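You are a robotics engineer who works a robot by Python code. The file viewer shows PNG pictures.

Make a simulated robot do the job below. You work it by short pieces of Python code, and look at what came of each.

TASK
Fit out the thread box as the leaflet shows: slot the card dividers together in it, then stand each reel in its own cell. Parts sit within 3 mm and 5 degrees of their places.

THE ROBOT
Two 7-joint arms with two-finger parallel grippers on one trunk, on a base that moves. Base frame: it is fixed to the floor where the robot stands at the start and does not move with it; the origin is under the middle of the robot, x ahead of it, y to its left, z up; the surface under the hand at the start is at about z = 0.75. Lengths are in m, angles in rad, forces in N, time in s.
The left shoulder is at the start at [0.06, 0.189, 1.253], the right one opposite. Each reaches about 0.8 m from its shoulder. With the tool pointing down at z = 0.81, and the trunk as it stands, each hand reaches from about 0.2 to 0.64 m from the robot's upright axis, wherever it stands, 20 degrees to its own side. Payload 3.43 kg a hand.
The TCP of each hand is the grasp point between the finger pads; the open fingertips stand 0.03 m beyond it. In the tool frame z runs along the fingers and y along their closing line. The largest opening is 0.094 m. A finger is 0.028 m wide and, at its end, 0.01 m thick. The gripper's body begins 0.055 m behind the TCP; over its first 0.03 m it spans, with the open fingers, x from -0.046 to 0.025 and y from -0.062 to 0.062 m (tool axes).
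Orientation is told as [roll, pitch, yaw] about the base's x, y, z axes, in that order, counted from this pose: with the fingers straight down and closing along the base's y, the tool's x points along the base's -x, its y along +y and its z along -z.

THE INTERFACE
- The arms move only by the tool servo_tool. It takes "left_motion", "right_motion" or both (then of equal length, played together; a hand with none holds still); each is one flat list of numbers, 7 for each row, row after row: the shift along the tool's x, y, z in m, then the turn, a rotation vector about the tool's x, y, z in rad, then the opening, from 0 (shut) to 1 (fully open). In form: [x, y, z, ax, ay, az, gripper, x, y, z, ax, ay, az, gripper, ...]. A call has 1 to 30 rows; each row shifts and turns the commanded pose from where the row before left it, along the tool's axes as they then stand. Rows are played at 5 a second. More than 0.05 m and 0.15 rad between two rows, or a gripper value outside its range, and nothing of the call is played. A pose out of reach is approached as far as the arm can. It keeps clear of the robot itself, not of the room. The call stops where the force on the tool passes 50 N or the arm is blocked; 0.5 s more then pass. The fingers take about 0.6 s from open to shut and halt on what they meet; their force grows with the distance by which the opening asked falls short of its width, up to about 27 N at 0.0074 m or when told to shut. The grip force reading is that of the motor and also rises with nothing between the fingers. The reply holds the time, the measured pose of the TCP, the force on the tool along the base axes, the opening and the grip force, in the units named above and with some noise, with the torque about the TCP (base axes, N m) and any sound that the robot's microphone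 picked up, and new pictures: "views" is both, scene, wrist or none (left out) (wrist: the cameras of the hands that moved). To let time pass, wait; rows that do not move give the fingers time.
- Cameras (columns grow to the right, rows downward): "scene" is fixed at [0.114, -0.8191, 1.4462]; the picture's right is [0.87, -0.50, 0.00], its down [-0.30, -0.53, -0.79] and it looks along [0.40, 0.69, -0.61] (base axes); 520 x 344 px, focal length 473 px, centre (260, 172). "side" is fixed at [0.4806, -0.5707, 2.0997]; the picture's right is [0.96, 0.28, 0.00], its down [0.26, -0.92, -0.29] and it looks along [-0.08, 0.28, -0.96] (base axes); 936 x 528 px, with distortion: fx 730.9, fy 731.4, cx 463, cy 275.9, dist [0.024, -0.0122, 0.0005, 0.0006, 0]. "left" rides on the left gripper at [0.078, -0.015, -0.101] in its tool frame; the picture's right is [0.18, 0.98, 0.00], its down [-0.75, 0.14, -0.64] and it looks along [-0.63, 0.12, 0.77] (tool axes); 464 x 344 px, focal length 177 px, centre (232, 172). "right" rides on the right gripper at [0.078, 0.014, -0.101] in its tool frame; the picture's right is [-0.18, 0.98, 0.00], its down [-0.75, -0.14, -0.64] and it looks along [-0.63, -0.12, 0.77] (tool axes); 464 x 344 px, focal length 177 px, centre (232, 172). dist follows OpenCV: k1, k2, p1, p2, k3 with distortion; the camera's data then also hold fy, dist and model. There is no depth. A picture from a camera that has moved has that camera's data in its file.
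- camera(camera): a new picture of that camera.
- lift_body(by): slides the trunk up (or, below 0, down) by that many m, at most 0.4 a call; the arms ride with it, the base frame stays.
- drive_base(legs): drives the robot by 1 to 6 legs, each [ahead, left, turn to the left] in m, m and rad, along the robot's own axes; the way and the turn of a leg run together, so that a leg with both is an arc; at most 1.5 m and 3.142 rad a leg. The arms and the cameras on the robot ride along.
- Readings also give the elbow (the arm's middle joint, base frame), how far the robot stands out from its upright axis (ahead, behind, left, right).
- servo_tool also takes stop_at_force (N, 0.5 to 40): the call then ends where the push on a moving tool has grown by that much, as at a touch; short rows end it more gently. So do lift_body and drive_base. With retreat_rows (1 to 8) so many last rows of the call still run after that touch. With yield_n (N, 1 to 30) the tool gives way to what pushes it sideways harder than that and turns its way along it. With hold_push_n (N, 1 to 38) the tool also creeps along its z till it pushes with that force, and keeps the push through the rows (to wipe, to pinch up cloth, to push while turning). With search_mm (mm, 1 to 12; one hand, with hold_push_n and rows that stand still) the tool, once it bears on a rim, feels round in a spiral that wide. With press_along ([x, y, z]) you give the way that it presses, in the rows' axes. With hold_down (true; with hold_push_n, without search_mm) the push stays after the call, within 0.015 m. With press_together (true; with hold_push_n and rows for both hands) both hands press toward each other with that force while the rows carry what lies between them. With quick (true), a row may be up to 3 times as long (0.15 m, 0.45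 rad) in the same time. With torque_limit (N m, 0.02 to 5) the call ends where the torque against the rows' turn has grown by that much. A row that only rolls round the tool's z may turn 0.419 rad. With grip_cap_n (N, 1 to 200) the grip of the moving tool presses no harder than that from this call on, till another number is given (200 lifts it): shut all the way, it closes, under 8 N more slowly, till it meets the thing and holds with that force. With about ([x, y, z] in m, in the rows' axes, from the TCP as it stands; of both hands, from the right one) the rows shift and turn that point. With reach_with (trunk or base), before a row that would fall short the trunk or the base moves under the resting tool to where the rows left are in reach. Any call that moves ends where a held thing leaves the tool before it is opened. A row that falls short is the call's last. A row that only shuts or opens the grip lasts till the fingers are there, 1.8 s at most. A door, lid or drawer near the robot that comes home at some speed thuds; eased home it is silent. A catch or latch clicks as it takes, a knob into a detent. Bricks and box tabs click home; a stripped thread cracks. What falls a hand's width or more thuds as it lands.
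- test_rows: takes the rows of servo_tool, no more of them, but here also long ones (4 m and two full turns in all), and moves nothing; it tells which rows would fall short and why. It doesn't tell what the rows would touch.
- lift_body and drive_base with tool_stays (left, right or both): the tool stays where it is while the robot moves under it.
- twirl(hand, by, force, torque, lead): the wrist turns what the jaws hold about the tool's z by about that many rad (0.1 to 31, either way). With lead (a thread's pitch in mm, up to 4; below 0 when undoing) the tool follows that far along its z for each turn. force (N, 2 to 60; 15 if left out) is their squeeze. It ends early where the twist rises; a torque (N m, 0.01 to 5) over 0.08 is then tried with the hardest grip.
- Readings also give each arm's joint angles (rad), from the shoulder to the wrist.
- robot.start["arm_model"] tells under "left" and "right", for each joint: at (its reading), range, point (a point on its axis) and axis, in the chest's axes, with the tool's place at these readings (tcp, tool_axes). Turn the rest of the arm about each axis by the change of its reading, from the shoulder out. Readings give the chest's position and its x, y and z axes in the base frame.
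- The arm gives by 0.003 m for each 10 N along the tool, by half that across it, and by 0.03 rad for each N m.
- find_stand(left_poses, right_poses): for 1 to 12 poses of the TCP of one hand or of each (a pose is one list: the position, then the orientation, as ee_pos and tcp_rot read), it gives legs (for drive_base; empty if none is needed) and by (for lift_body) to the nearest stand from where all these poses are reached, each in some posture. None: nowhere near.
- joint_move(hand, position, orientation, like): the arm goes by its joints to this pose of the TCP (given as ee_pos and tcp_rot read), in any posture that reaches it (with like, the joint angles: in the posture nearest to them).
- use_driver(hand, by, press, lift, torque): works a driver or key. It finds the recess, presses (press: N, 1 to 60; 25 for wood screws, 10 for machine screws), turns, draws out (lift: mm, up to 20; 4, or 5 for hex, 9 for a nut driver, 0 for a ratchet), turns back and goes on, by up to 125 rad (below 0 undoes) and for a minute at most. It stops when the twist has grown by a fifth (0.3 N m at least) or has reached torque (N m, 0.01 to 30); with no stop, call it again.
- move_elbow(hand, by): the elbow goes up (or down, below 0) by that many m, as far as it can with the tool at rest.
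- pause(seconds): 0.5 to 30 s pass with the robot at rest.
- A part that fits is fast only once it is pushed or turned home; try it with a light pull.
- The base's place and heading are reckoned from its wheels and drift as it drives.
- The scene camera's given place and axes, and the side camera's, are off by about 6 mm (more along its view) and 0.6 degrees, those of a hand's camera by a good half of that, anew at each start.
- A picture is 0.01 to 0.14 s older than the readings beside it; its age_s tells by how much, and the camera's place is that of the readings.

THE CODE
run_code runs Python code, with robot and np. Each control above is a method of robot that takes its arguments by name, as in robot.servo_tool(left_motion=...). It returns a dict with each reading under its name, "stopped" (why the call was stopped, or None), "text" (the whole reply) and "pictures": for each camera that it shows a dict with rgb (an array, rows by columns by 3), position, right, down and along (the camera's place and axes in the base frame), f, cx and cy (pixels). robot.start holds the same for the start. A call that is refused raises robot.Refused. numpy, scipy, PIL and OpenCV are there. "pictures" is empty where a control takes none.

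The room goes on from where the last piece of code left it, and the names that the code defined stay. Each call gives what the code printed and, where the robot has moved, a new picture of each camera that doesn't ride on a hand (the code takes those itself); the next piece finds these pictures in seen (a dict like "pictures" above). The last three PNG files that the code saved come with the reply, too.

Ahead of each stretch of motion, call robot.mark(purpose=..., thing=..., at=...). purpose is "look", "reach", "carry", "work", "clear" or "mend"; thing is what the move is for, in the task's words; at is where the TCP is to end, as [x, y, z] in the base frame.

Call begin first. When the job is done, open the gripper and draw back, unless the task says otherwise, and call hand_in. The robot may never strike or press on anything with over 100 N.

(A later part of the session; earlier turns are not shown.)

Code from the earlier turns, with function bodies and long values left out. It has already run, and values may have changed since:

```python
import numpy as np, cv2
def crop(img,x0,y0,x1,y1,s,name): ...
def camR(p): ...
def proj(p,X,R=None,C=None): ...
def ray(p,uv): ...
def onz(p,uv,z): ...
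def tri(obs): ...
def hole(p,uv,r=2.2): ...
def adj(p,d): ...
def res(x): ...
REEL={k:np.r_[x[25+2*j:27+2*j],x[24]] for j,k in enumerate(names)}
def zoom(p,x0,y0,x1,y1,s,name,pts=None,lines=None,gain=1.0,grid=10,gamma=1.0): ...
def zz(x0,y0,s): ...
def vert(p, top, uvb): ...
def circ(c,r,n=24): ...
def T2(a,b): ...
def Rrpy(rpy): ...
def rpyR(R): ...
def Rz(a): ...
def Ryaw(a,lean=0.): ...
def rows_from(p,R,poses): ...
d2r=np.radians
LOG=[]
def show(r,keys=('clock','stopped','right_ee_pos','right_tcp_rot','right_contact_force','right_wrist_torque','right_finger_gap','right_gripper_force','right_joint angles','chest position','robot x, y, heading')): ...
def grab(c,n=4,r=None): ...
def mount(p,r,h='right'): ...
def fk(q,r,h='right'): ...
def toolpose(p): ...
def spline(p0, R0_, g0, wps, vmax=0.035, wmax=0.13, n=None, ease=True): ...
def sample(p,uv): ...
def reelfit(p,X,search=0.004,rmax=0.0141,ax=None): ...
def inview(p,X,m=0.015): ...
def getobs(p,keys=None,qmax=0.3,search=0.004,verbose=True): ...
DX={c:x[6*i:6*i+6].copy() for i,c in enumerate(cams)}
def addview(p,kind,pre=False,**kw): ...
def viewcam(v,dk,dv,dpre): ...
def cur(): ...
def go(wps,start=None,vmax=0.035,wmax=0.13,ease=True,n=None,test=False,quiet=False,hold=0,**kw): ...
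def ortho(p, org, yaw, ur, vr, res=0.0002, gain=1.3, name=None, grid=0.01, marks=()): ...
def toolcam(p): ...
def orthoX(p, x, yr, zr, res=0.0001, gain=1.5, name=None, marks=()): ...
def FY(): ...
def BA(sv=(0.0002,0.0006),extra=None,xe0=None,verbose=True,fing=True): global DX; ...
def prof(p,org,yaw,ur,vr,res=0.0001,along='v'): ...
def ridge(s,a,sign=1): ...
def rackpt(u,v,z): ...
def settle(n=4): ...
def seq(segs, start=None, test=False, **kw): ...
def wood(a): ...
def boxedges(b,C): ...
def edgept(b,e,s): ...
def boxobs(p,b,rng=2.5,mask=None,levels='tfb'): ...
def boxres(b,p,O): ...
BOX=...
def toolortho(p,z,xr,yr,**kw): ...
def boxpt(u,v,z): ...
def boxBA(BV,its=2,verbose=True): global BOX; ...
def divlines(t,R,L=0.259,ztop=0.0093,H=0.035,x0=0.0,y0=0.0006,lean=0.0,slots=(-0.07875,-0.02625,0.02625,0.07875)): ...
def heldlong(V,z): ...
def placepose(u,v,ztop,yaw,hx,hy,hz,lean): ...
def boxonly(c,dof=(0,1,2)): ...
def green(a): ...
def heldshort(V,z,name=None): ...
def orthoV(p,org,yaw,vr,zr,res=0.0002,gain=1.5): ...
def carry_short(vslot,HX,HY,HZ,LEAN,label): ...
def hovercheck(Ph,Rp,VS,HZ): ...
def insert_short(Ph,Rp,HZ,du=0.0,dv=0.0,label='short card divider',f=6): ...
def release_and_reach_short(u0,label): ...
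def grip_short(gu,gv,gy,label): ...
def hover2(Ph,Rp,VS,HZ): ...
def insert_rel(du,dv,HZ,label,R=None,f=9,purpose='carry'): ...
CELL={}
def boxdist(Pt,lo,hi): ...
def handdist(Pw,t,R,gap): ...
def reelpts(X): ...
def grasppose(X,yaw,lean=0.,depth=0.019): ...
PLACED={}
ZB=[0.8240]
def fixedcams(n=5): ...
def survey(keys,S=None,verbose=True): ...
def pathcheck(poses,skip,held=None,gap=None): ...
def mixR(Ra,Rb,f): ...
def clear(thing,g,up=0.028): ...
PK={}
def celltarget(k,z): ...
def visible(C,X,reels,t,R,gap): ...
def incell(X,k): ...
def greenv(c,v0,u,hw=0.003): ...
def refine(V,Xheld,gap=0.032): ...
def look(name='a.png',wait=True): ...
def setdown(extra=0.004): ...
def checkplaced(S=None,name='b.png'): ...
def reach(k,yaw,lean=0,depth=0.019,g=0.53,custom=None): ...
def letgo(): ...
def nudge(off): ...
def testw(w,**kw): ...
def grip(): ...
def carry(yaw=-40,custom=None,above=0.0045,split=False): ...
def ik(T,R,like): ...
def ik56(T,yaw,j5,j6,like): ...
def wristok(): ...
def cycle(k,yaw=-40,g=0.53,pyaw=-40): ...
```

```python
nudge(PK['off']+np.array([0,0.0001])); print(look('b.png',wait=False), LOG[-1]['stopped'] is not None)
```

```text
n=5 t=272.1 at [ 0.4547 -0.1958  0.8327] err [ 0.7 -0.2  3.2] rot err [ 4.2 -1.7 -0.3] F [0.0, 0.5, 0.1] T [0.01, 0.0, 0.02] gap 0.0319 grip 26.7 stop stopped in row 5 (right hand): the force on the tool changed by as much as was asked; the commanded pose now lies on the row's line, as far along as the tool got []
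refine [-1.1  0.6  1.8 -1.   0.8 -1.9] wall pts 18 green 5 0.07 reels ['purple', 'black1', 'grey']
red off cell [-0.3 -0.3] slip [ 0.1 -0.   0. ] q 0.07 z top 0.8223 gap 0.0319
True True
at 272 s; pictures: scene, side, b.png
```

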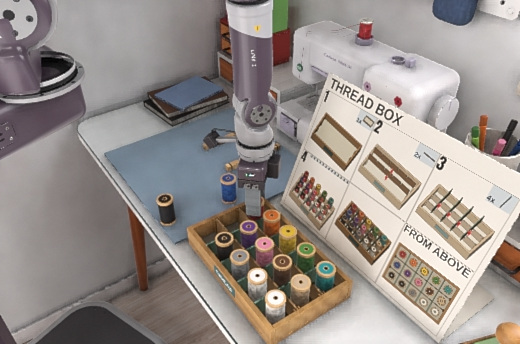

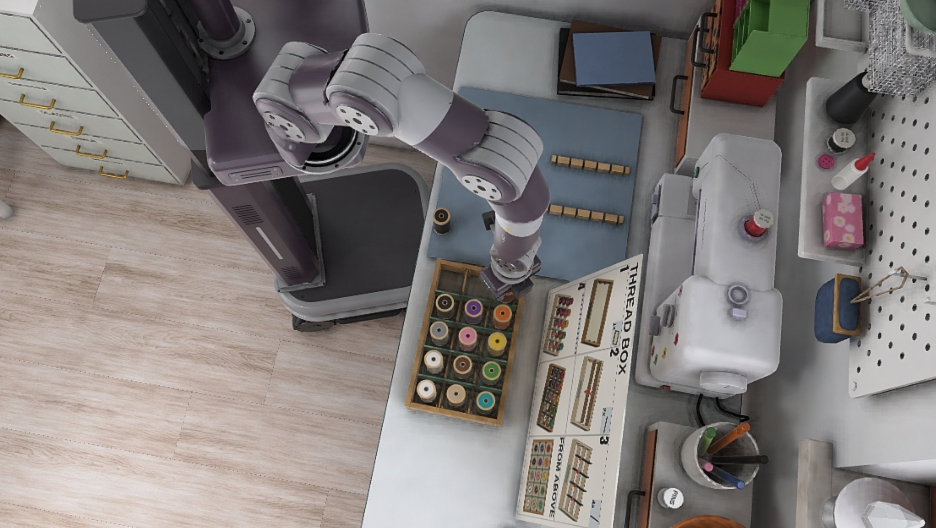

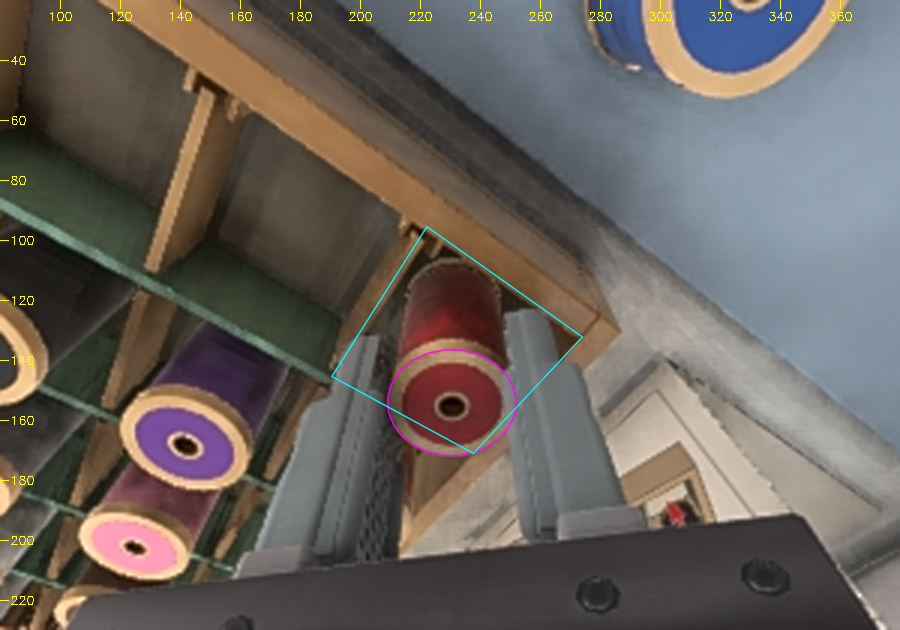

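```python
print(PK if 'PK' in globals() else None)
print(REEL)
print(CELL)
print(PLACED)
print(cur())
```

```text
{'k': 'red', 'yaw': -40, 'lean': 0, 'depth': 0.019, 'g': 0.53, 'X': array([0.44015587, 0.11488268, 0.81948765]), 'q': np.float64(0.038416240348950456), 'held': array([-9.86910619e-04,  6.88736163e-05,  1.22179012e-02]), 'Rrel': array([[-9.99985173e-01, -2.81781291e-05, -5.44543801e-03],
       [ 5.36958348e-17,  9.99986612e-01, -5.17456113e-03],
       [ 5.44551091e-03, -5.17448441e-03, -9.99971785e-01]]), 'off': array([-0.00028135, -0.00027322]), 'ztop': np.float64(0.8222705202947476), 'Xtop': array([ 0.45443631, -0.19583943,  0.82227052]), 'touched': True}
{'purple': array([ 0.40669653, -0.25288252,  0.822     ]), 'beige': array([ 0.41953598, -0.40963505,  0.822     ]), 'brown': array([ 0.41614847, -0.35693737,  0.822     ]), 'yellow': array([ 0.46382824, -0.29979922,  0.822     ]), 'pink': array([ 0.41075209, -0.30516846,  0.822     ]), 'red': array([0.43966912, 0.1144372 , 0.81948765]), 'black1': array([ 0.35365174, -0.25770011,  0.822     ]), 'grey': array([ 0.35824979, -0.30965665,  0.822     ]), 'white1': array([ 0.36408133, -0.36250997,  0.822     ]), 'green': array([ 0.46807366, -0.35317153,  0.822     ]), 'teal': array([ 0.47250591, -0.40671508,  0.822     ]), 'black2': array([ 0.29859725, -0.09737325,  0.81948765]), 'blue': array([ 0.4386788 , -0.10163422,  0.81948765]), 'white2': array([ 0.36701553, -0.41642285,  0.8217    ]), 'orange': array([ 0.45940603, -0.24790371,  0.822     ])}
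{'red': (0.0528, 0.1056), 'orange': (0.0528, 0.0528), 'yellow': (0.0528, 0.0), 'green': (0.0528, -0.0528), 'teal': (0.0528, -0.1056), 'blue': (0.0, 0.1056), 'purple': (0.0, 0.0528), 'pink': (0.0, 0.0), 'brown': (0.0, -0.0528), 'beige': (0.0, -0.1056), 'black2': (-0.0528, 0.1056), 'black1': (-0.0528, 0.0528), 'grey': (-0.0528, 0.0), 'white1': (-0.0528, -0.0528), 'white2': (-0.0528, -0.1056)}
{'white2': array([-0.00062406, -0.00138332]), 'orange': array([0.00022307, 0.00022828]), 'teal': array([-0.00029002, -0.00072163]), 'green': array([-0.00013256,  0.00020483]), 'beige': array([-0.00051576,  0.00089357]), 'brown': array([0.00061035, 0.000888  ]), 'white1': array([ 0.0010575 , -0.00021684]), 'yellow': array([0.00019639, 0.0009447 ]), 'pink': array([-0.0003444 ,  0.00012865]), 'grey': array([-0.00023819,  0.00014142]), 'purple': array([ 8.09335722e-05, -2.30074944e-04]), 'black1': array([-0.0003815 , -0.00049917])}
(array([ 0.45466706, -0.19584354,  0.8326976 ]), array([[-7.66087234e-01,  6.42732262e-01, -2.36410647e-03],
       [ 6.42725653e-01,  7.66090469e-01,  3.02140592e-03],
       [ 3.75307450e-03,  7.95188625e-04, -9.99992641e-01]]))
at 272 s; pictures: none, as the robot has not moved
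```

```python
cycle('blue',yaw=-40)
```

```text
n=3 t=273.4 at [ 0.4523 -0.1953  0.8581] err [-2.4  0.6 -0.6] rot err [0.3 1.1 0.6] F [-0.6, -0.6, 0.4] T [-0.01, 0.01, -0.01] gap 0.0414 grip 0.1 stop None []
clearance mm: hand-reels 12 hand-leaflet 77 held-reels 999
n=4 t=275.0 at [ 0.4406 -0.1024  0.8621] err [ 2.1 -0.6  0.6] rot err [-0.1  4.2 -0.9] F [-0.4, 0.9, -0.3] T [-0.02, 0.0, 0.01] gap 0.0498 grip 0.1 stop None []
blue seen at [0.9 0.7 0. ] q 0.04 joints [0.318, 0.726, 0.815, 1.581, 0.012, 0.023, 0.822]
placed: white2 [-0.6 -1.4]; orange [0.2 0.2]; teal [-0.3 -0.7]; green [-0.1  0.2]; beige [-0.5  0.9]; brown [0.6 0.9]; white1 [ 1.1 -0.2]; yellow [0.2 1. ]; pink [-0.3  0.1]; grey [-0.2  0.1]; purple [ 0.1 -0.2]; black1 [-0.4 -0.5]; red [-0.5 -0.7]
n=5 t=276.9 at [ 0.439  -0.1009  0.8289] err [-0.5  0.2 -1.6] rot err [-0.1 -2.9 -0.6] F [-0.2, -0.2, 0.1] T [0.0, 0.03, 0.02] gap 0.0315 grip 26.4 stop None []
refine [-1.1 -0.3  1.2 -2.   0.9 -2.6] wall pts 51 green 5 0.12 reels []
held [-0.4  0.2 10.6] q 0.1 moved [-0.3  0.3  0. ] tilt [-0.3 -2.9]
clearance mm: hand-reels 9 hand-leaflet 101 held-reels 17
n=8 t=279.0 at [ 0.4014 -0.2004  0.839 ] err [-0.2 -0.4  1.9] rot err [-3.9 -1.   1.7] F [-0.3, 0.0, -0.8] T [-0.04, 0.0, -0.03] gap 0.0315 grip 27.0 stop None []
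joints [0.661, 0.73, 0.942, 1.566, 0.065, -0.105, 0.422]
refine [-0.4  1.4  0.2 -0.2  0.5 -3.1] wall pts 56 green 3 0.05 reels ['black1']
blue off cell [-0.3 -0.4] slip [ 0.  -0.1  0. ] q 0.06 z top 0.8293 gap 0.0315
n=5 t=280.9 at [ 0.402  -0.1993  0.8329] err [0.  1.9 4.5] rot err [ 1.   1.2 -1.8] F [-0.1, -0.3, -0.6] T [-0.05, 0.02, 0.02] gap 0.0315 grip 26.6 stop stopped in row 5 (right hand): the force on the tool changed by as much as was asked; the commanded pose now lies on the row's line, as far along as the tool got []
refine [ 0.2 -0.1  0.6 -0.6  0.4 -1.1] wall pts 55 green 3 0.05 reels ['black1']
blue off cell [0.7 0.4] slip [ 0.1 -0.1  0. ] q 0.06 z top 0.8229 gap 0.0315
DONE blue [0.7 0.4]
at 281 s; pictures: scene, side, c.png, a.png, b.png
```

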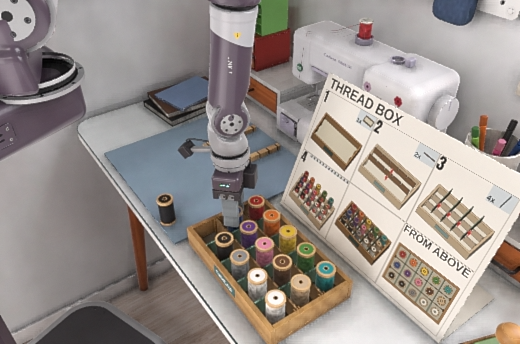

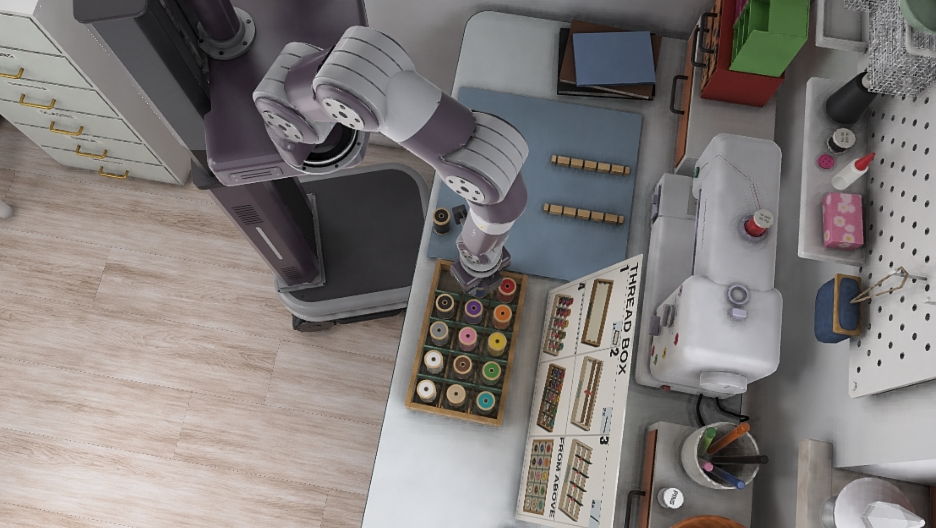

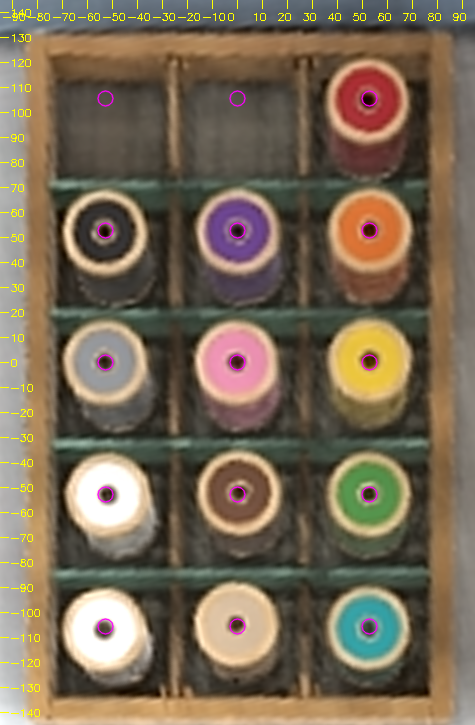

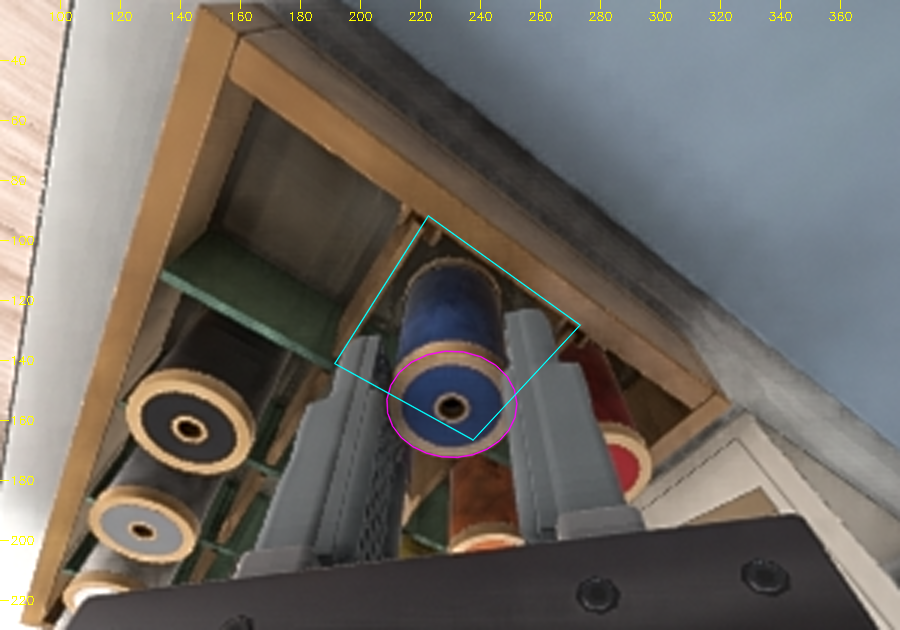

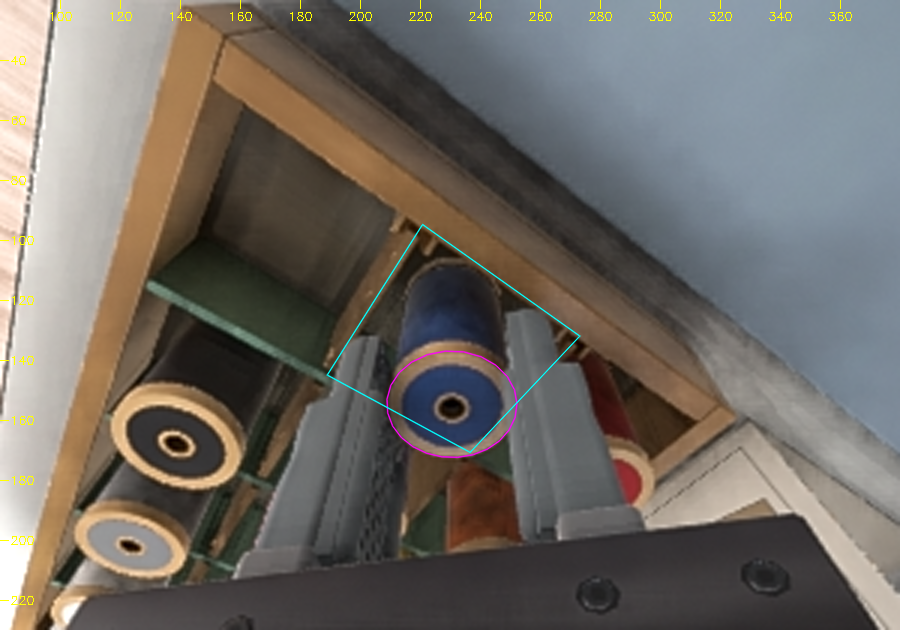

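```python
t,R=cur()
for yaw in (-40,-55,-70):
    G,Rg=grasppose(REEL['black2'],d2r(yaw),0,0.019)
    Rp=Ryaw(d2r(-40),0)
    P0=celltarget('black2',ZB[-1])+[0,0,0.011]
    d=P0-G; d[2]=0; L=np.linalg.norm(d); e=d/L; zc=G[2]+0.09
    ps=[(t+[0,0,0.026],R,.5),(np.r_[((t+G)/2)[:2],0.89],mixR(R,Rg,.6),.5),(G+[0,0,0.05],Rg,.5),(G,Rg,.5),(G+[0,0,0.062],Rg,.3),
        (np.r_[(G+e*0.023)[:2],zc-0.005],mixR(Rg,Rp,.1),.3),(np.r_[(G+d/2)[:2],zc],mixR(Rg,Rp,.55),.3),(np.r_[(P0-e*.022)[:2],zc-0.004],mixR(Rg,Rp,.97),.3),(P0+[0,0,0.062],Rp,.3),(P0,Rp,.3),(P0+[0,0,.03],Rp,.3)]
    tr=robot.test_rows(right_motion=rows_from(t,R,ps))
    print(yaw,G.round(3),P0.round(3),tr['text'][:600])
```

```text
-40 [ 0.298 -0.098  0.83 ] [ 0.349 -0.205  0.833] every row is in reach
-55 [ 0.298 -0.097  0.83 ] [ 0.349 -0.205  0.833] every row is in reach
-70 [ 0.298 -0.097  0.83 ] [ 0.349 -0.205  0.833] every row is in reach
at 281 s; pictures: scene, side
```

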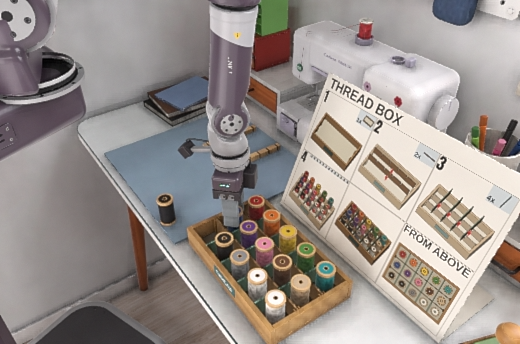

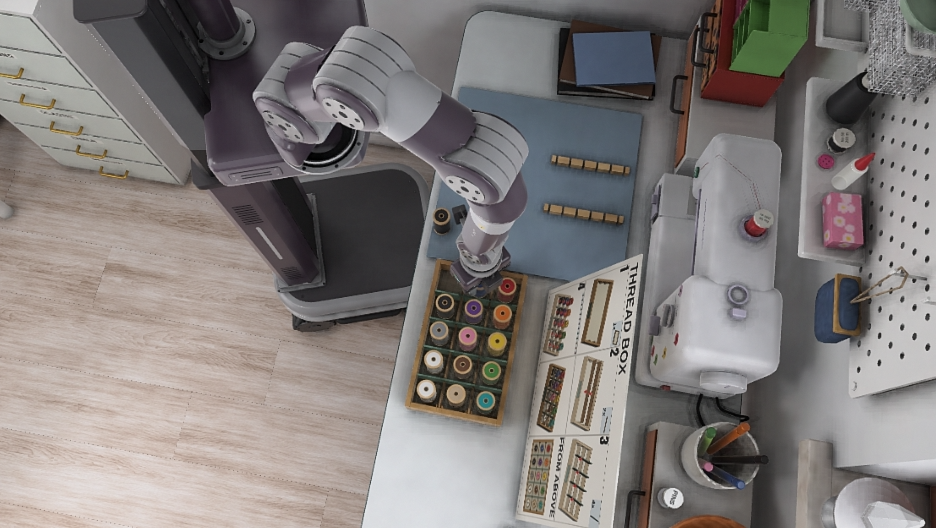

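```python
assert np.linalg.norm(PK['off'])<0.0019
letgo()
assert reach('black2',-40,g=0.53); wristok()
checkplaced(name='c.png')
assert grip(); wristok()
print(LOG[-1]['right_joint angles'], LOG[-1]['right_elbow'], LOG[-1]['chest position'])
```

```text
n=3 t=282.2 at [ 0.4005 -0.2008  0.8594] err [-1.5 -1.4  0.4] rot err [ 0.3  0.6 -0.9] F [0.6, -0.4, -0.8] T [-0.01, -0.01, 0.01] gap 0.0414 grip 0.1 stop None []
clearance mm: hand-reels 13 hand-leaflet 128 held-reels 999
n=5 t=283.6 at [ 0.3004 -0.0964  0.862 ] err [1.9 1.1 0.5] rot err [ 1.5 -0.9  1.1] F [0.2, -0.5, -0.3] T [0.02, 0.0, 0.03] gap 0.0502 grip 0.1 stop None []
black2 seen at [1.3 0.2 0. ] q 0.03 joints [0.171, 0.538, 1.166, 1.81, 0.002, -0.375, 0.977]
placed: white2 [-0.6 -1.4]; orange [0.2 0.2]; teal [-0.3 -0.7]; green [-0.1  0.2]; beige [-0.5  0.9]; brown [0.6 0.9]; white1 [ 1.1 -0.2]; yellow [0.2 1. ]; pink [-0.3  0.1]; grey [-0.2  0.2]; purple [ 0.1 -0.2]; black1 [-0.4 -0.5]; red [-0.6 -0.7]; blue [ 0.9 -1. ]
n=5 t=285.4 at [ 0.2982 -0.0969  0.8289] err [-1.6  0.4 -1.6] rot err [-1.5  3.1  2.4] F [0.6, -0.2, -0.1] T [-0.01, 0.02, 0.0] gap 0.0313 grip 26.9 stop None []
refine [0. 0. 0. 0. 0. 0.] wall pts 0 green 0  reels []
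held [0.1 0.2 9.4] q 0.06 moved [-0.3  0.7  0. ] tilt [-3.1  1.4]
[0.173, 0.665, 1.189, 1.688, 0.0, -0.396, 0.977] [0.3699, -0.0782, 1.2991] [0.0009, 0.0006, 1.2515]
at 285 s; pictures: scene, side, c.png, a.png
```

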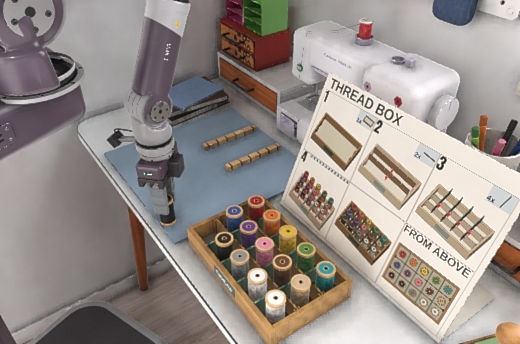

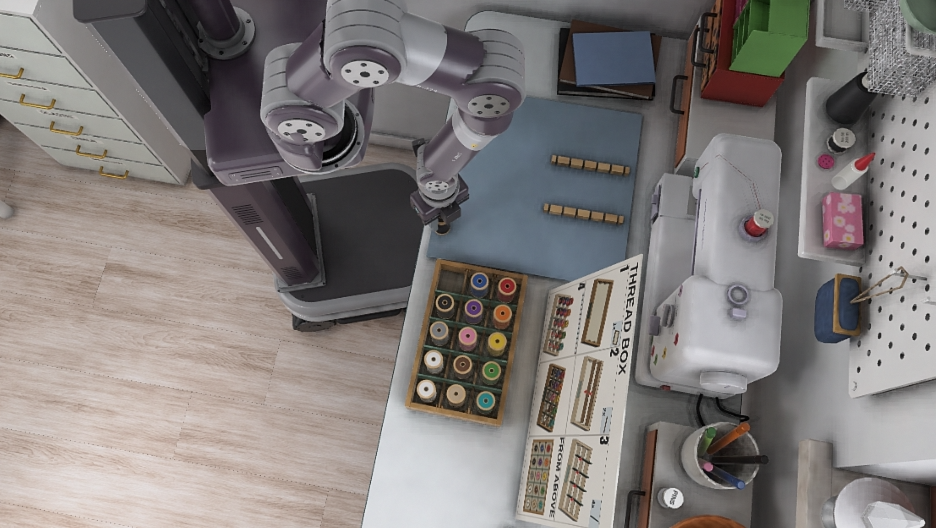

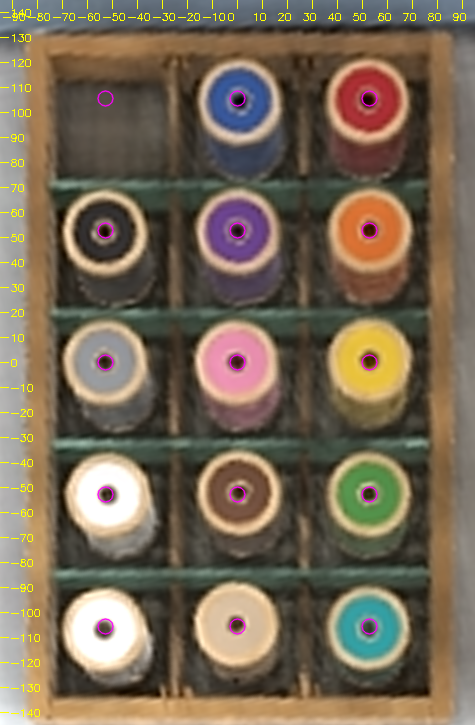

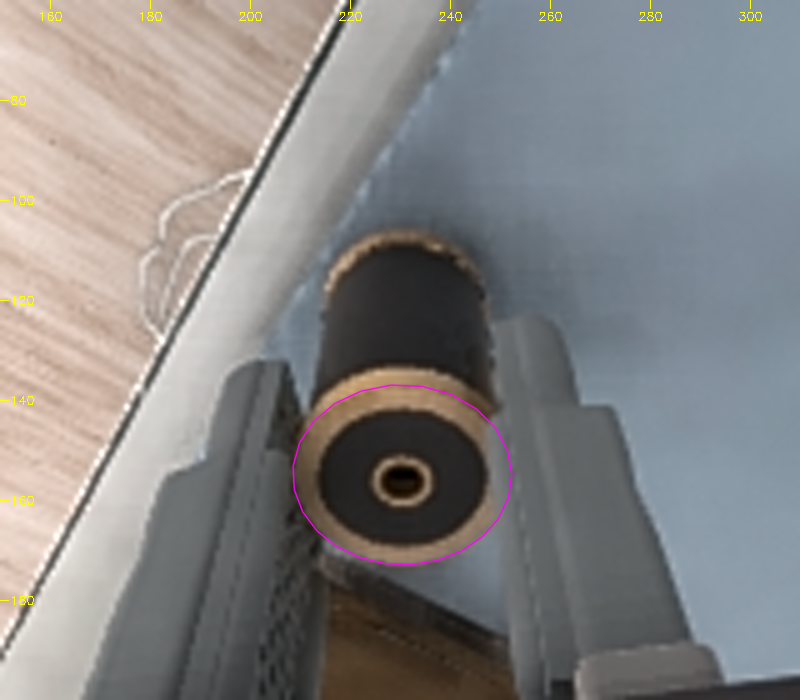

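```python
assert carry(yaw=-40); wristok()
assert setdown()
print('DONE',PK['k'],(PK['off']*1e3).round(1))
```

```text
clearance mm: hand-reels 9 hand-leaflet 165 held-reels 20
n=8 t=287.5 at [ 0.3517 -0.207   0.8361] err [ 2.2 -2.2  0.2] rot err [ 1.6 -1.4  0.6] F [-0.1, -0.2, 0.6] T [0.03, -0.02, 0.0] gap 0.0313 grip 26.6 stop None []
joints [0.74, 0.682, 1.051, 1.639, 0.005, -0.23, 0.405]
refine [0. 0. 0. 0. 0. 0.] wall pts 0 green 0  reels []
black2 off cell [ 0.2 -2.1] slip [ 0. -0.  0.] q 0.05 z top 0.8277 gap 0.0313
n=5 t=289.3 at [ 0.3496 -0.2031  0.832 ] err [0.1 1.7 4.5] rot err [ 0.5  3.4 -0.4] F [0.3, 0.5, 0.7] T [-0.02, -0.01, -0.03] gap 0.0313 grip 26.1 stop stopped in row 4 (right hand): the force on the tool changed by as much as was asked; the commanded pose now lies on the row's line, as far along as the tool got []
refine [0. 0. 0. 0. 0. 0.] wall pts 0 green 0  reels []
black2 off cell [0.2 1.7] slip [ 0. -0.  0.] q 0.06 z top 0.8225 gap 0.0313
DONE black2 [0.2 1.7]
at 289 s; pictures: scene, side, a.png, b.png
```

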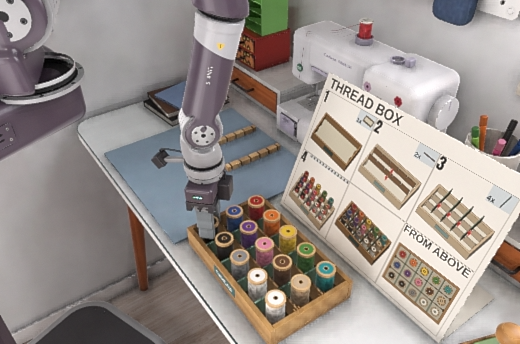

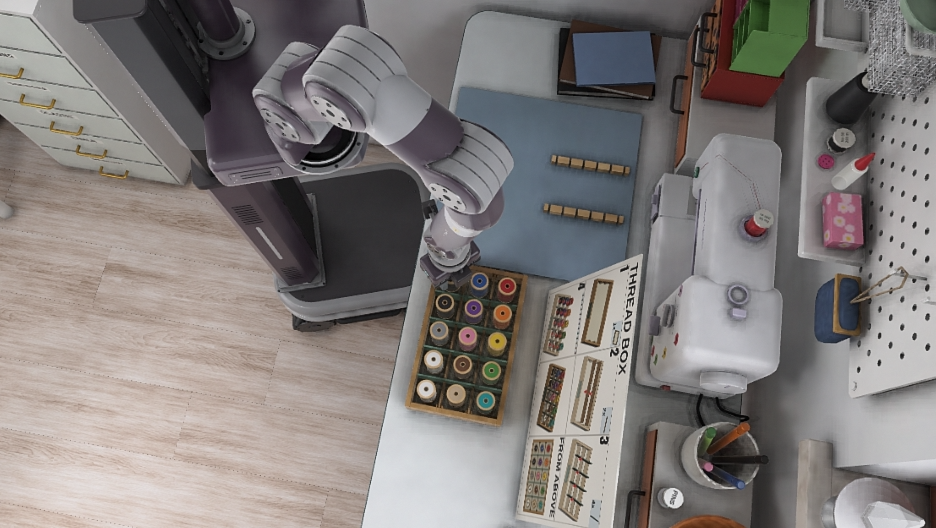

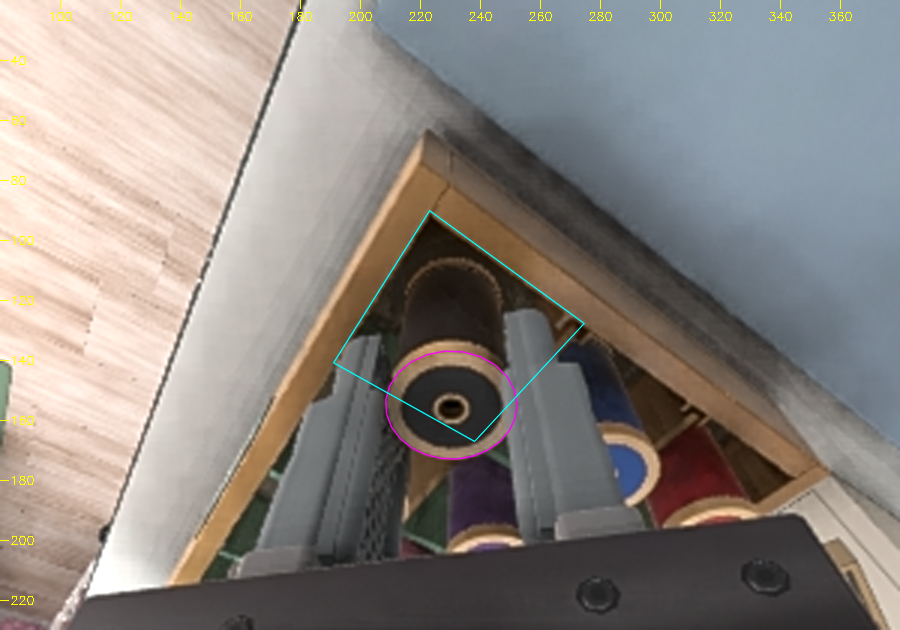

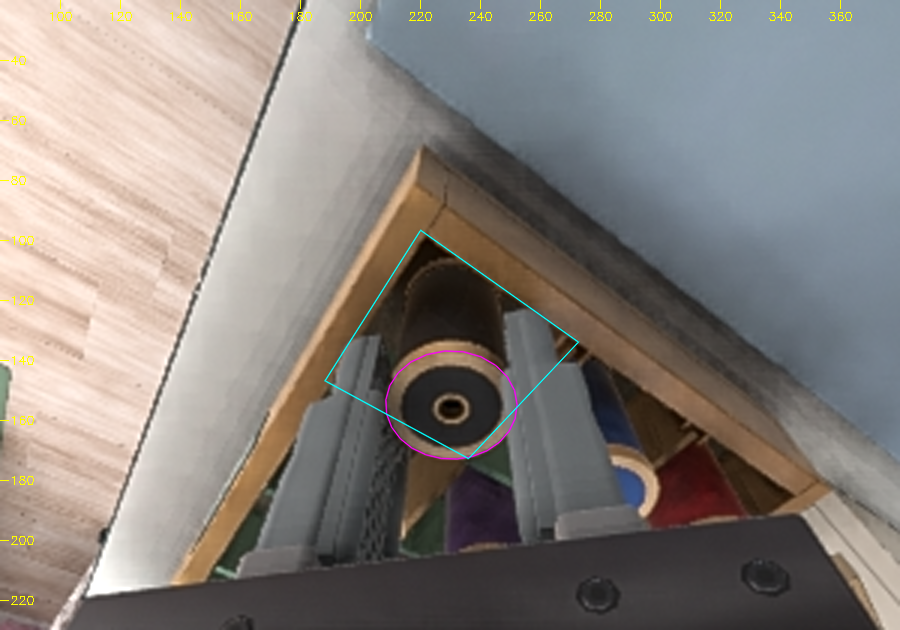

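```python
V=grab('right',4); t,R=toolpose(V); c=adj(V,DX['right'])
print(t, BOX)
zoom(c,140,50,340,220,5,'a.png',grid=20,gain=1.5,lines=[(boxpt(-.0788,.1316,.797),boxpt(-.0788,0.02,.797),(0,255,255)),(boxpt(-.0788,.1316,.797),boxpt(.0788,.1316,.797),(0,255,255))])
```

```text
[ 0.34958303 -0.20312635  0.83196763] [ 0.41110622 -0.30526723  0.08552054  0.1556641   0.26163691  0.0090862
  0.7969582   0.76050396  0.75428212]
at 289 s; pictures: a.png
```

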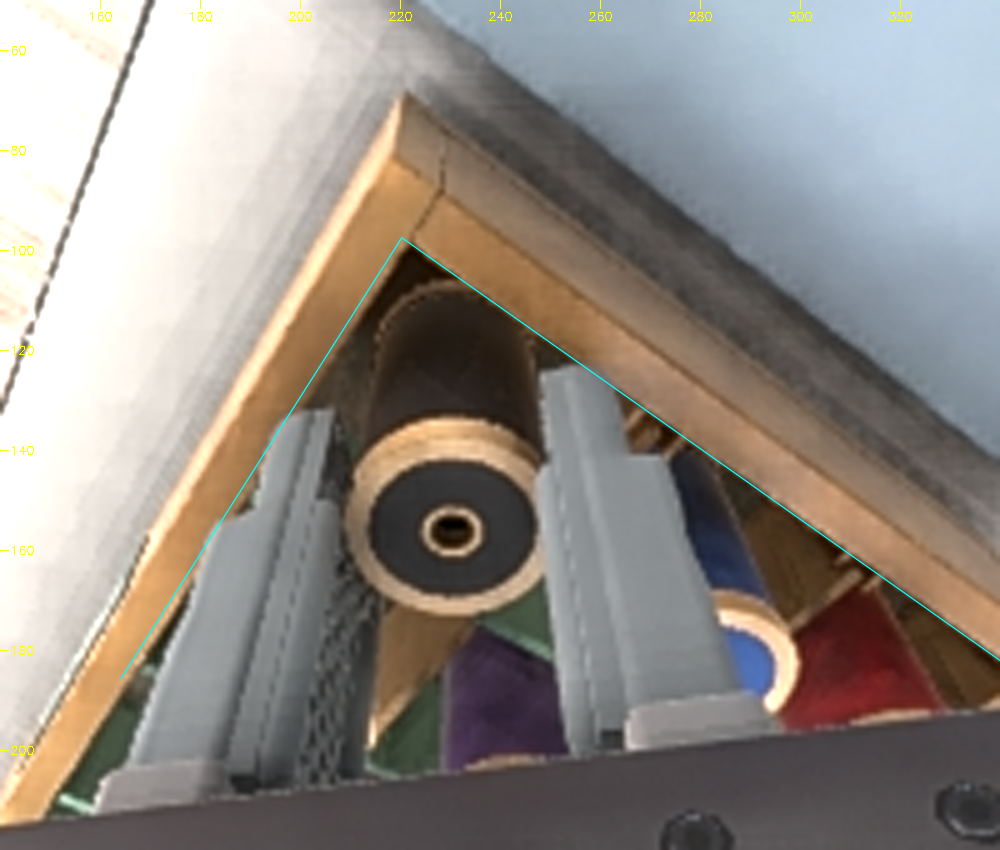

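```python
from scipy.ndimage import map_coordinates
img=c['rgb'].astype(float)[...,0]
def edge(fn,ss):
    v=np.array([map_coordinates(img,[[proj(c,fn(s))[1]],[proj(c,fn(s))[0]]],order=1)[0] for s in ss])
    hi,lo=v[-8:].mean(),v[:8].mean(); m=(hi+lo)/2
    i=np.where((v[:-1]<m)&(v[1:]>=m))[0]
    return None if len(i)==0 or hi-lo<40 else round((ss[i[-1]]+(m-v[i[-1]])/(v[i[-1]+1]-v[i[-1]])*(ss[1]-ss[0]))*1e3,2)
print('nominal inner half',BOX[3]/2*1e3,BOX[4]/2*1e3)
print('left wall v',[edge(lambda s:boxpt(u,s,BOX[6]),np.arange(0.126,0.1355,0.0001)) for u in np.arange(-0.072,0.06,0.008)])
print('near wall u',[edge(lambda s:boxpt(-s,v,BOX[6]),np.arange(0.073,0.0825,0.0001)) for v in np.arange(0.126,0.09,-0.004)])
uv,q,Xn=reelfit(c,PK['Xtop'],search=0.002,rmax=0.0131); print((Rz(-BOX[2])@(Xn-np.r_[BOX[:2],0])*1e3).round(2),q)
```

```text
nominal inner half 77.83205088315353 130.81845691050484
left wall v [np.float64(131.63), np.float64(131.74), np.float64(131.35), None, None, None, np.float64(132.16), np.float64(131.4), np.float64(131.98), np.float64(131.55), np.float64(131.93), np.float64(132.0), np.float64(132.18), np.float64(132.2), np.float64(132.41), np.float64(132.21), np.float64(132.07)]
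near wall u [np.float64(78.14), np.float64(78.31), np.float64(78.34), np.float64(78.14), np.float64(78.14), np.float64(78.31), np.float64(78.47), None, None]
[-52.56 107.26 822.52] 0.0580515496857846
at 289 s; pictures: none, as the robot has not moved
```

```python
t,R=cur(); E=np.array([0.39,-0.04,0.96])
w=[(t+[0,0,0.045],R,0.44),(np.r_[t[:2]+0.3*(E-t)[:2],0.925],R,0.75),(E,R,1.0)]
robot.mark(purpose='clear',thing='black reel',at=E.tolist())
r=seq([('g',0.44),('m',[(t+[0,0,0.026],R,0.44)],dict(n=2,ease=False)),('m',w,dict(vmax=0.04))],test=True)
REEL['black2']=np.r_[PK['Xtop'][:2],ZB[-1]]; PLACED['black2']=None
print(r['right_joint angles'])
S=checkplaced(name='c.png')
print({k:round(float(np.linalg.norm(v))*1e3,1) for k,v in PLACED.items()})
zoom(S['scene'],170,175,370,344,5,'a.png',grid=20,gain=1.15)
zoom(S['scene'],370,230,480,335,8,'b.png',grid=20,gain=1.0)
```

```text
n=10 t=292.0 at [ 0.3899 -0.0401  0.9604] err [-0.1 -0.1  0.4] rot err [-4.  -3.5 -4.7] F [-0.3, 0.8, 0.3] T [-0.01, -0.04, -0.02] gap 0.093 grip 0.2 stop None []
[0.063, 0.37, 0.785, 1.908, -0.017, 0.08, 1.108]
placed: white2 [-0.6 -1.4]; orange [0.2 0.2]; teal [-0.3 -0.7]; green [-0.1  0.2]; beige [-0.5  0.9]; brown [0.6 0.9]; white1 [ 1.1 -0.2]; yellow [0.2 1. ]; pink [-0.3  0.1]; grey [-0.2  0.1]; purple [ 0.1 -0.2]; black1 [-0.4 -0.5]; red [-0.6 -0.7]; blue [ 0.8 -1. ]; black2 [0.5 0. ]
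{'white2': 1.5, 'orange': 0.3, 'teal': 0.8, 'green': 0.2, 'beige': 1.0, 'brown': 1.1, 'white1': 1.1, 'yellow': 1.0, 'pink': 0.4, 'grey': 0.3, 'purple': 0.2, 'black1': 0.6, 'red': 0.9, 'blue': 1.3, 'black2': 0.5}
at 292 s; pictures: scene, side, c.png, a.png, b.png
```

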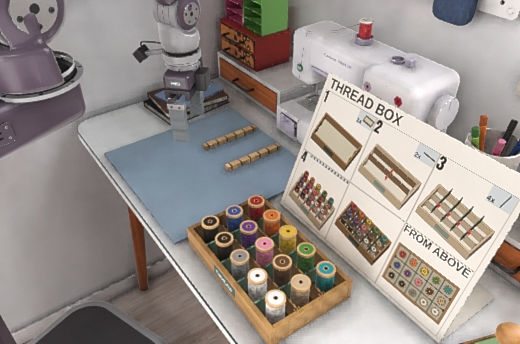

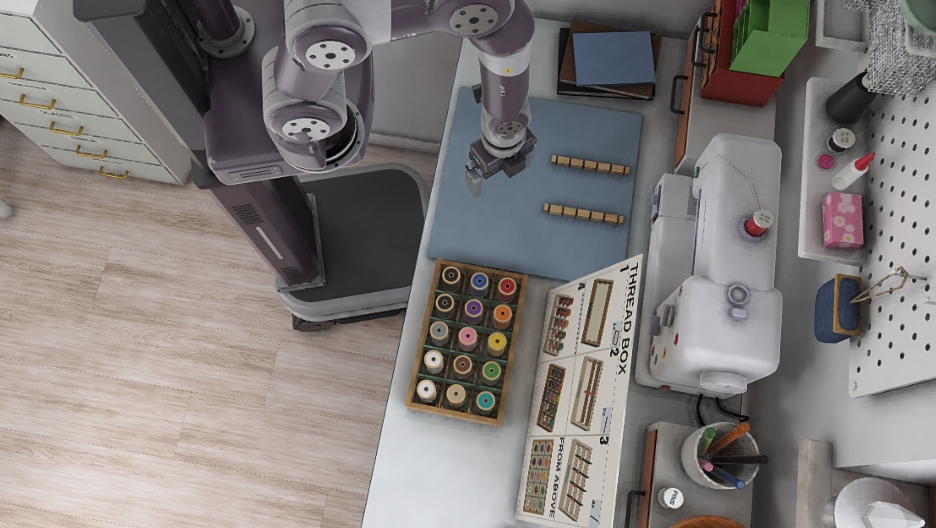

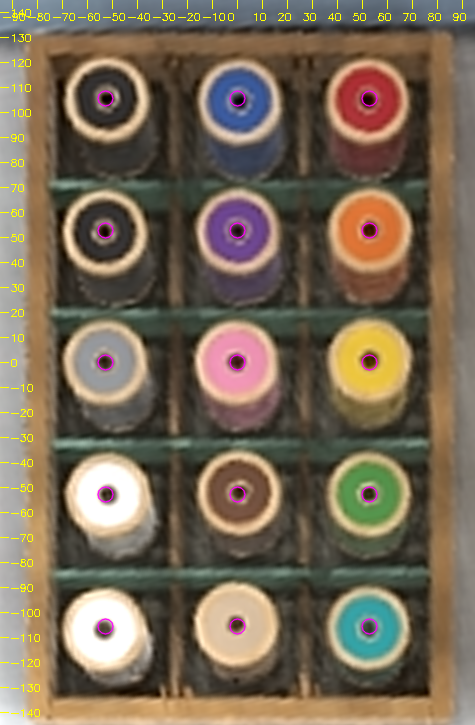

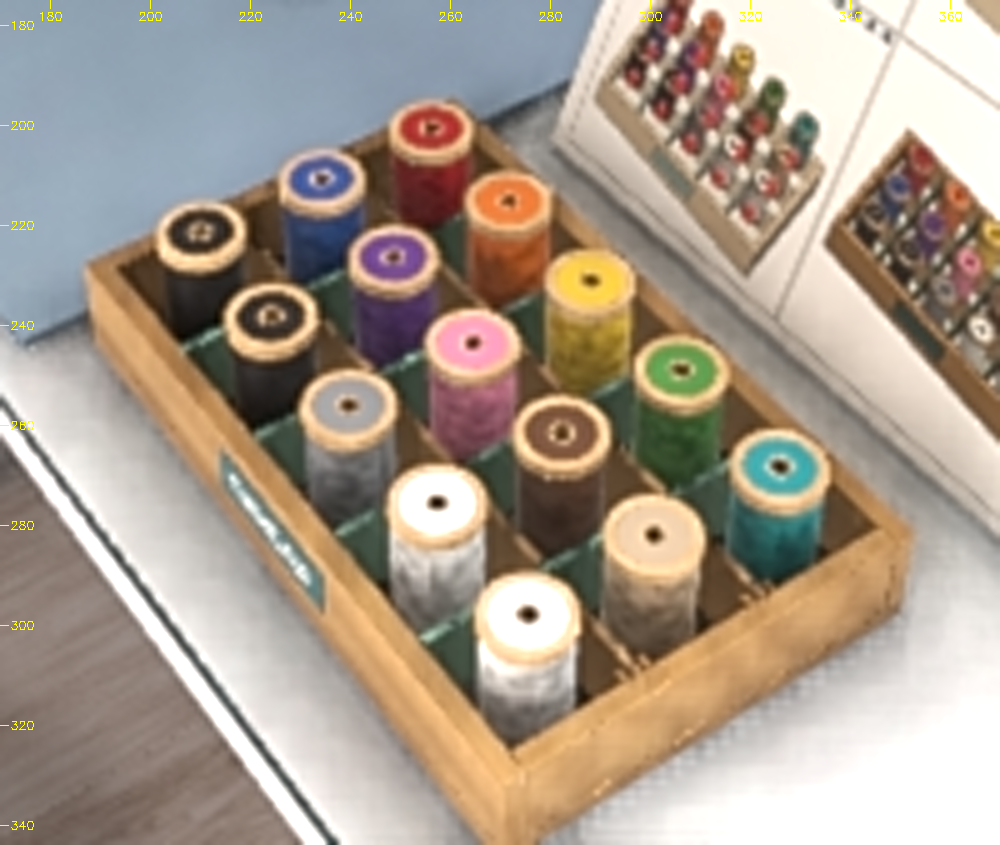

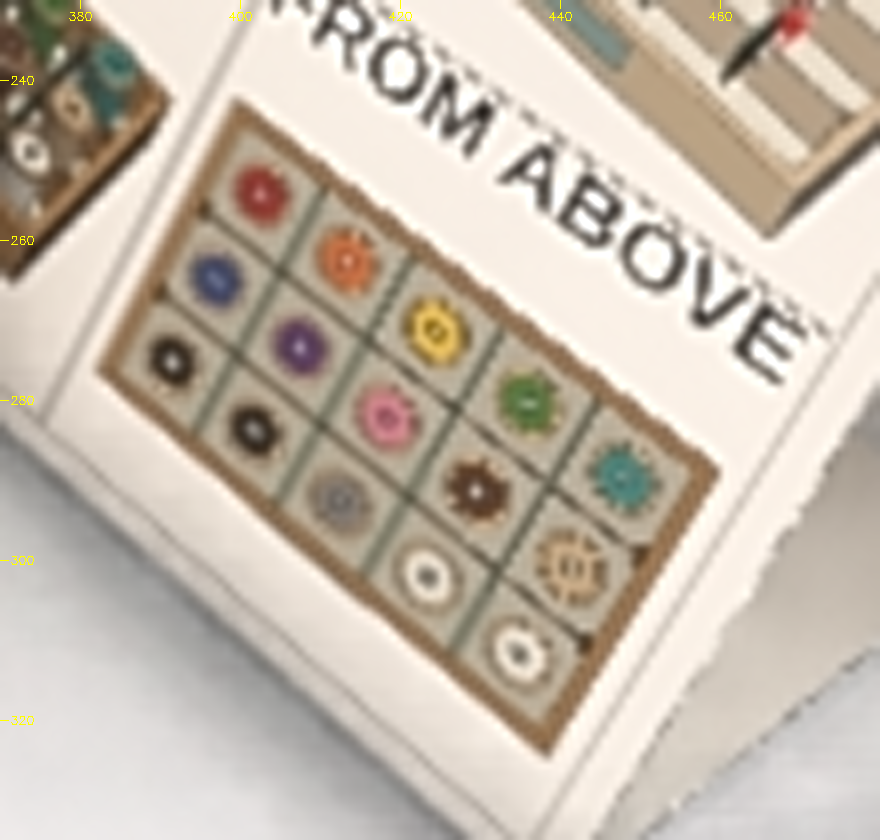

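```python
from PIL import Image
P0=robot.start['pictures']; print(list(P0))
for cam,name in (('side','a.png'),('scene','b.png')):
    if cam in P0:
        a=P0[cam]['rgb']; b=S[cam]['rgb']
        d=np.abs(a.astype(float)-b.astype(float)).max(2)
        dd=np.repeat(np.clip(d*3,0,255)[...,None],3,2)
        Image.fromarray(np.vstack([a,dd]).astype(np.uint8)).save(name)
ortho(S['side'],np.r_[BOX[:2],BOX[6]],BOX[2],(-0.095,0.095),(-0.145,0.145),res=0.0004,name='c.png',gain=1.5,marks=[(u,v,0.002) for u in(-0.0264,0.0264) for v in(-0.0792,-0.0264,0.0264,0.0792)])
```

```text
['scene', 'right', 'left', 'side']
at 292 s; pictures: a.png, b.png, c.png
```

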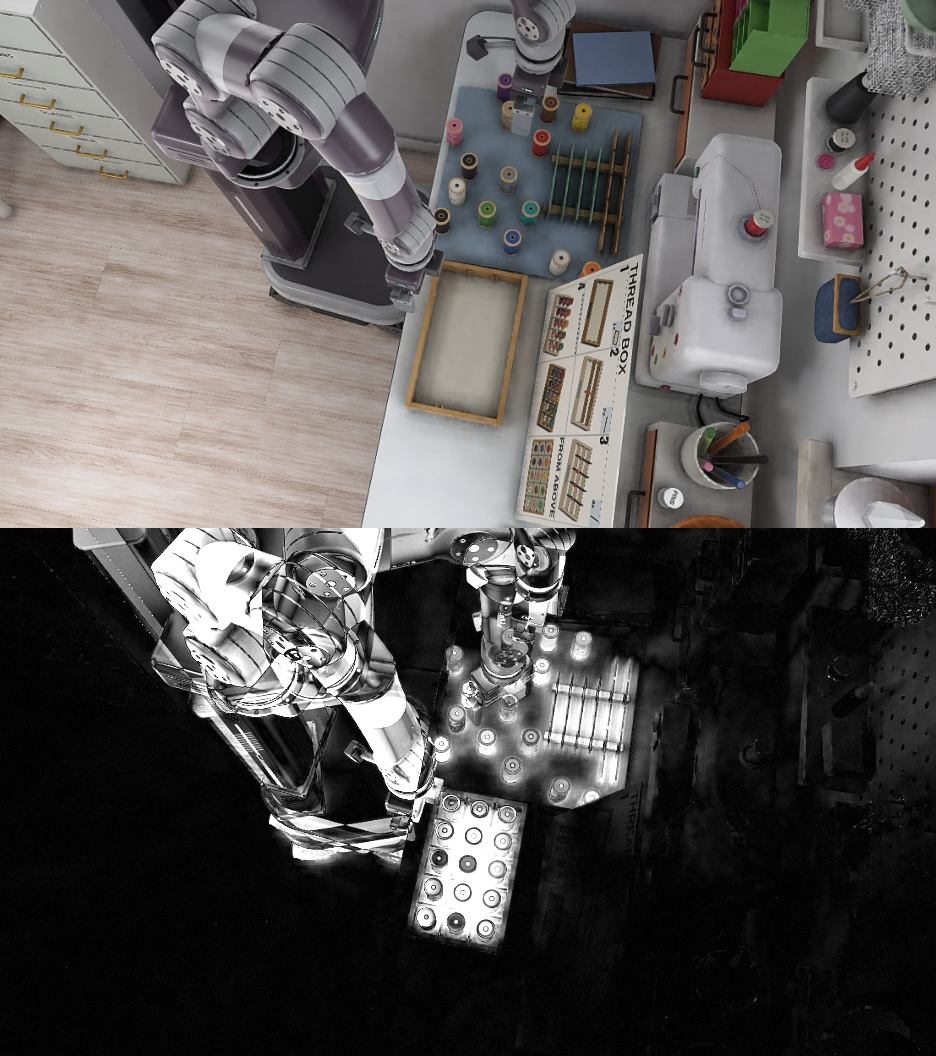

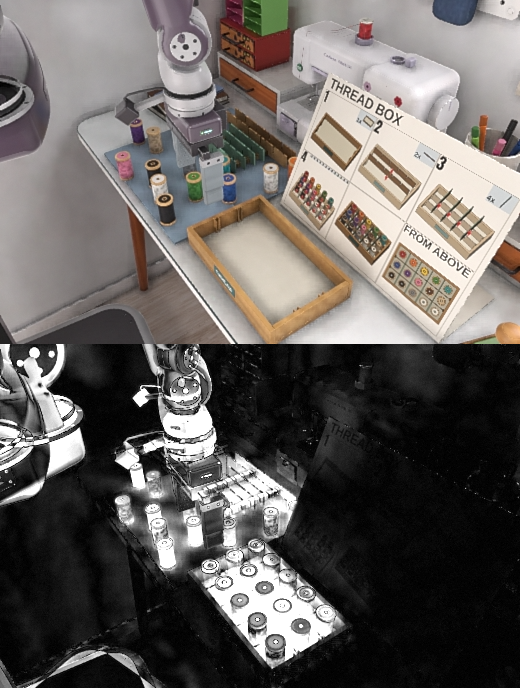

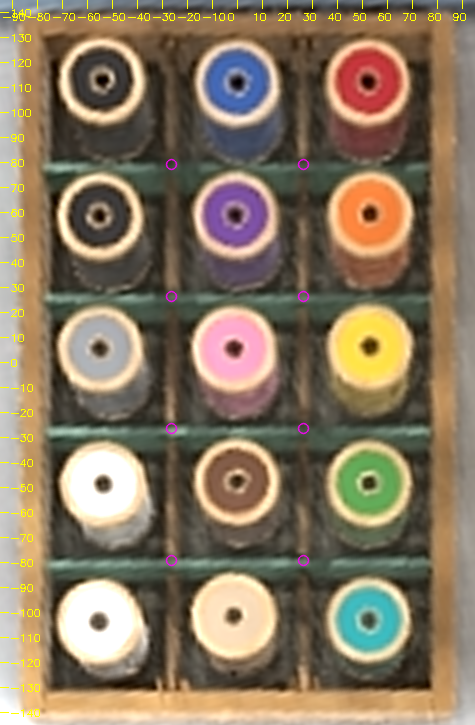

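Request:
hand_in()

```text
Handed in.
```

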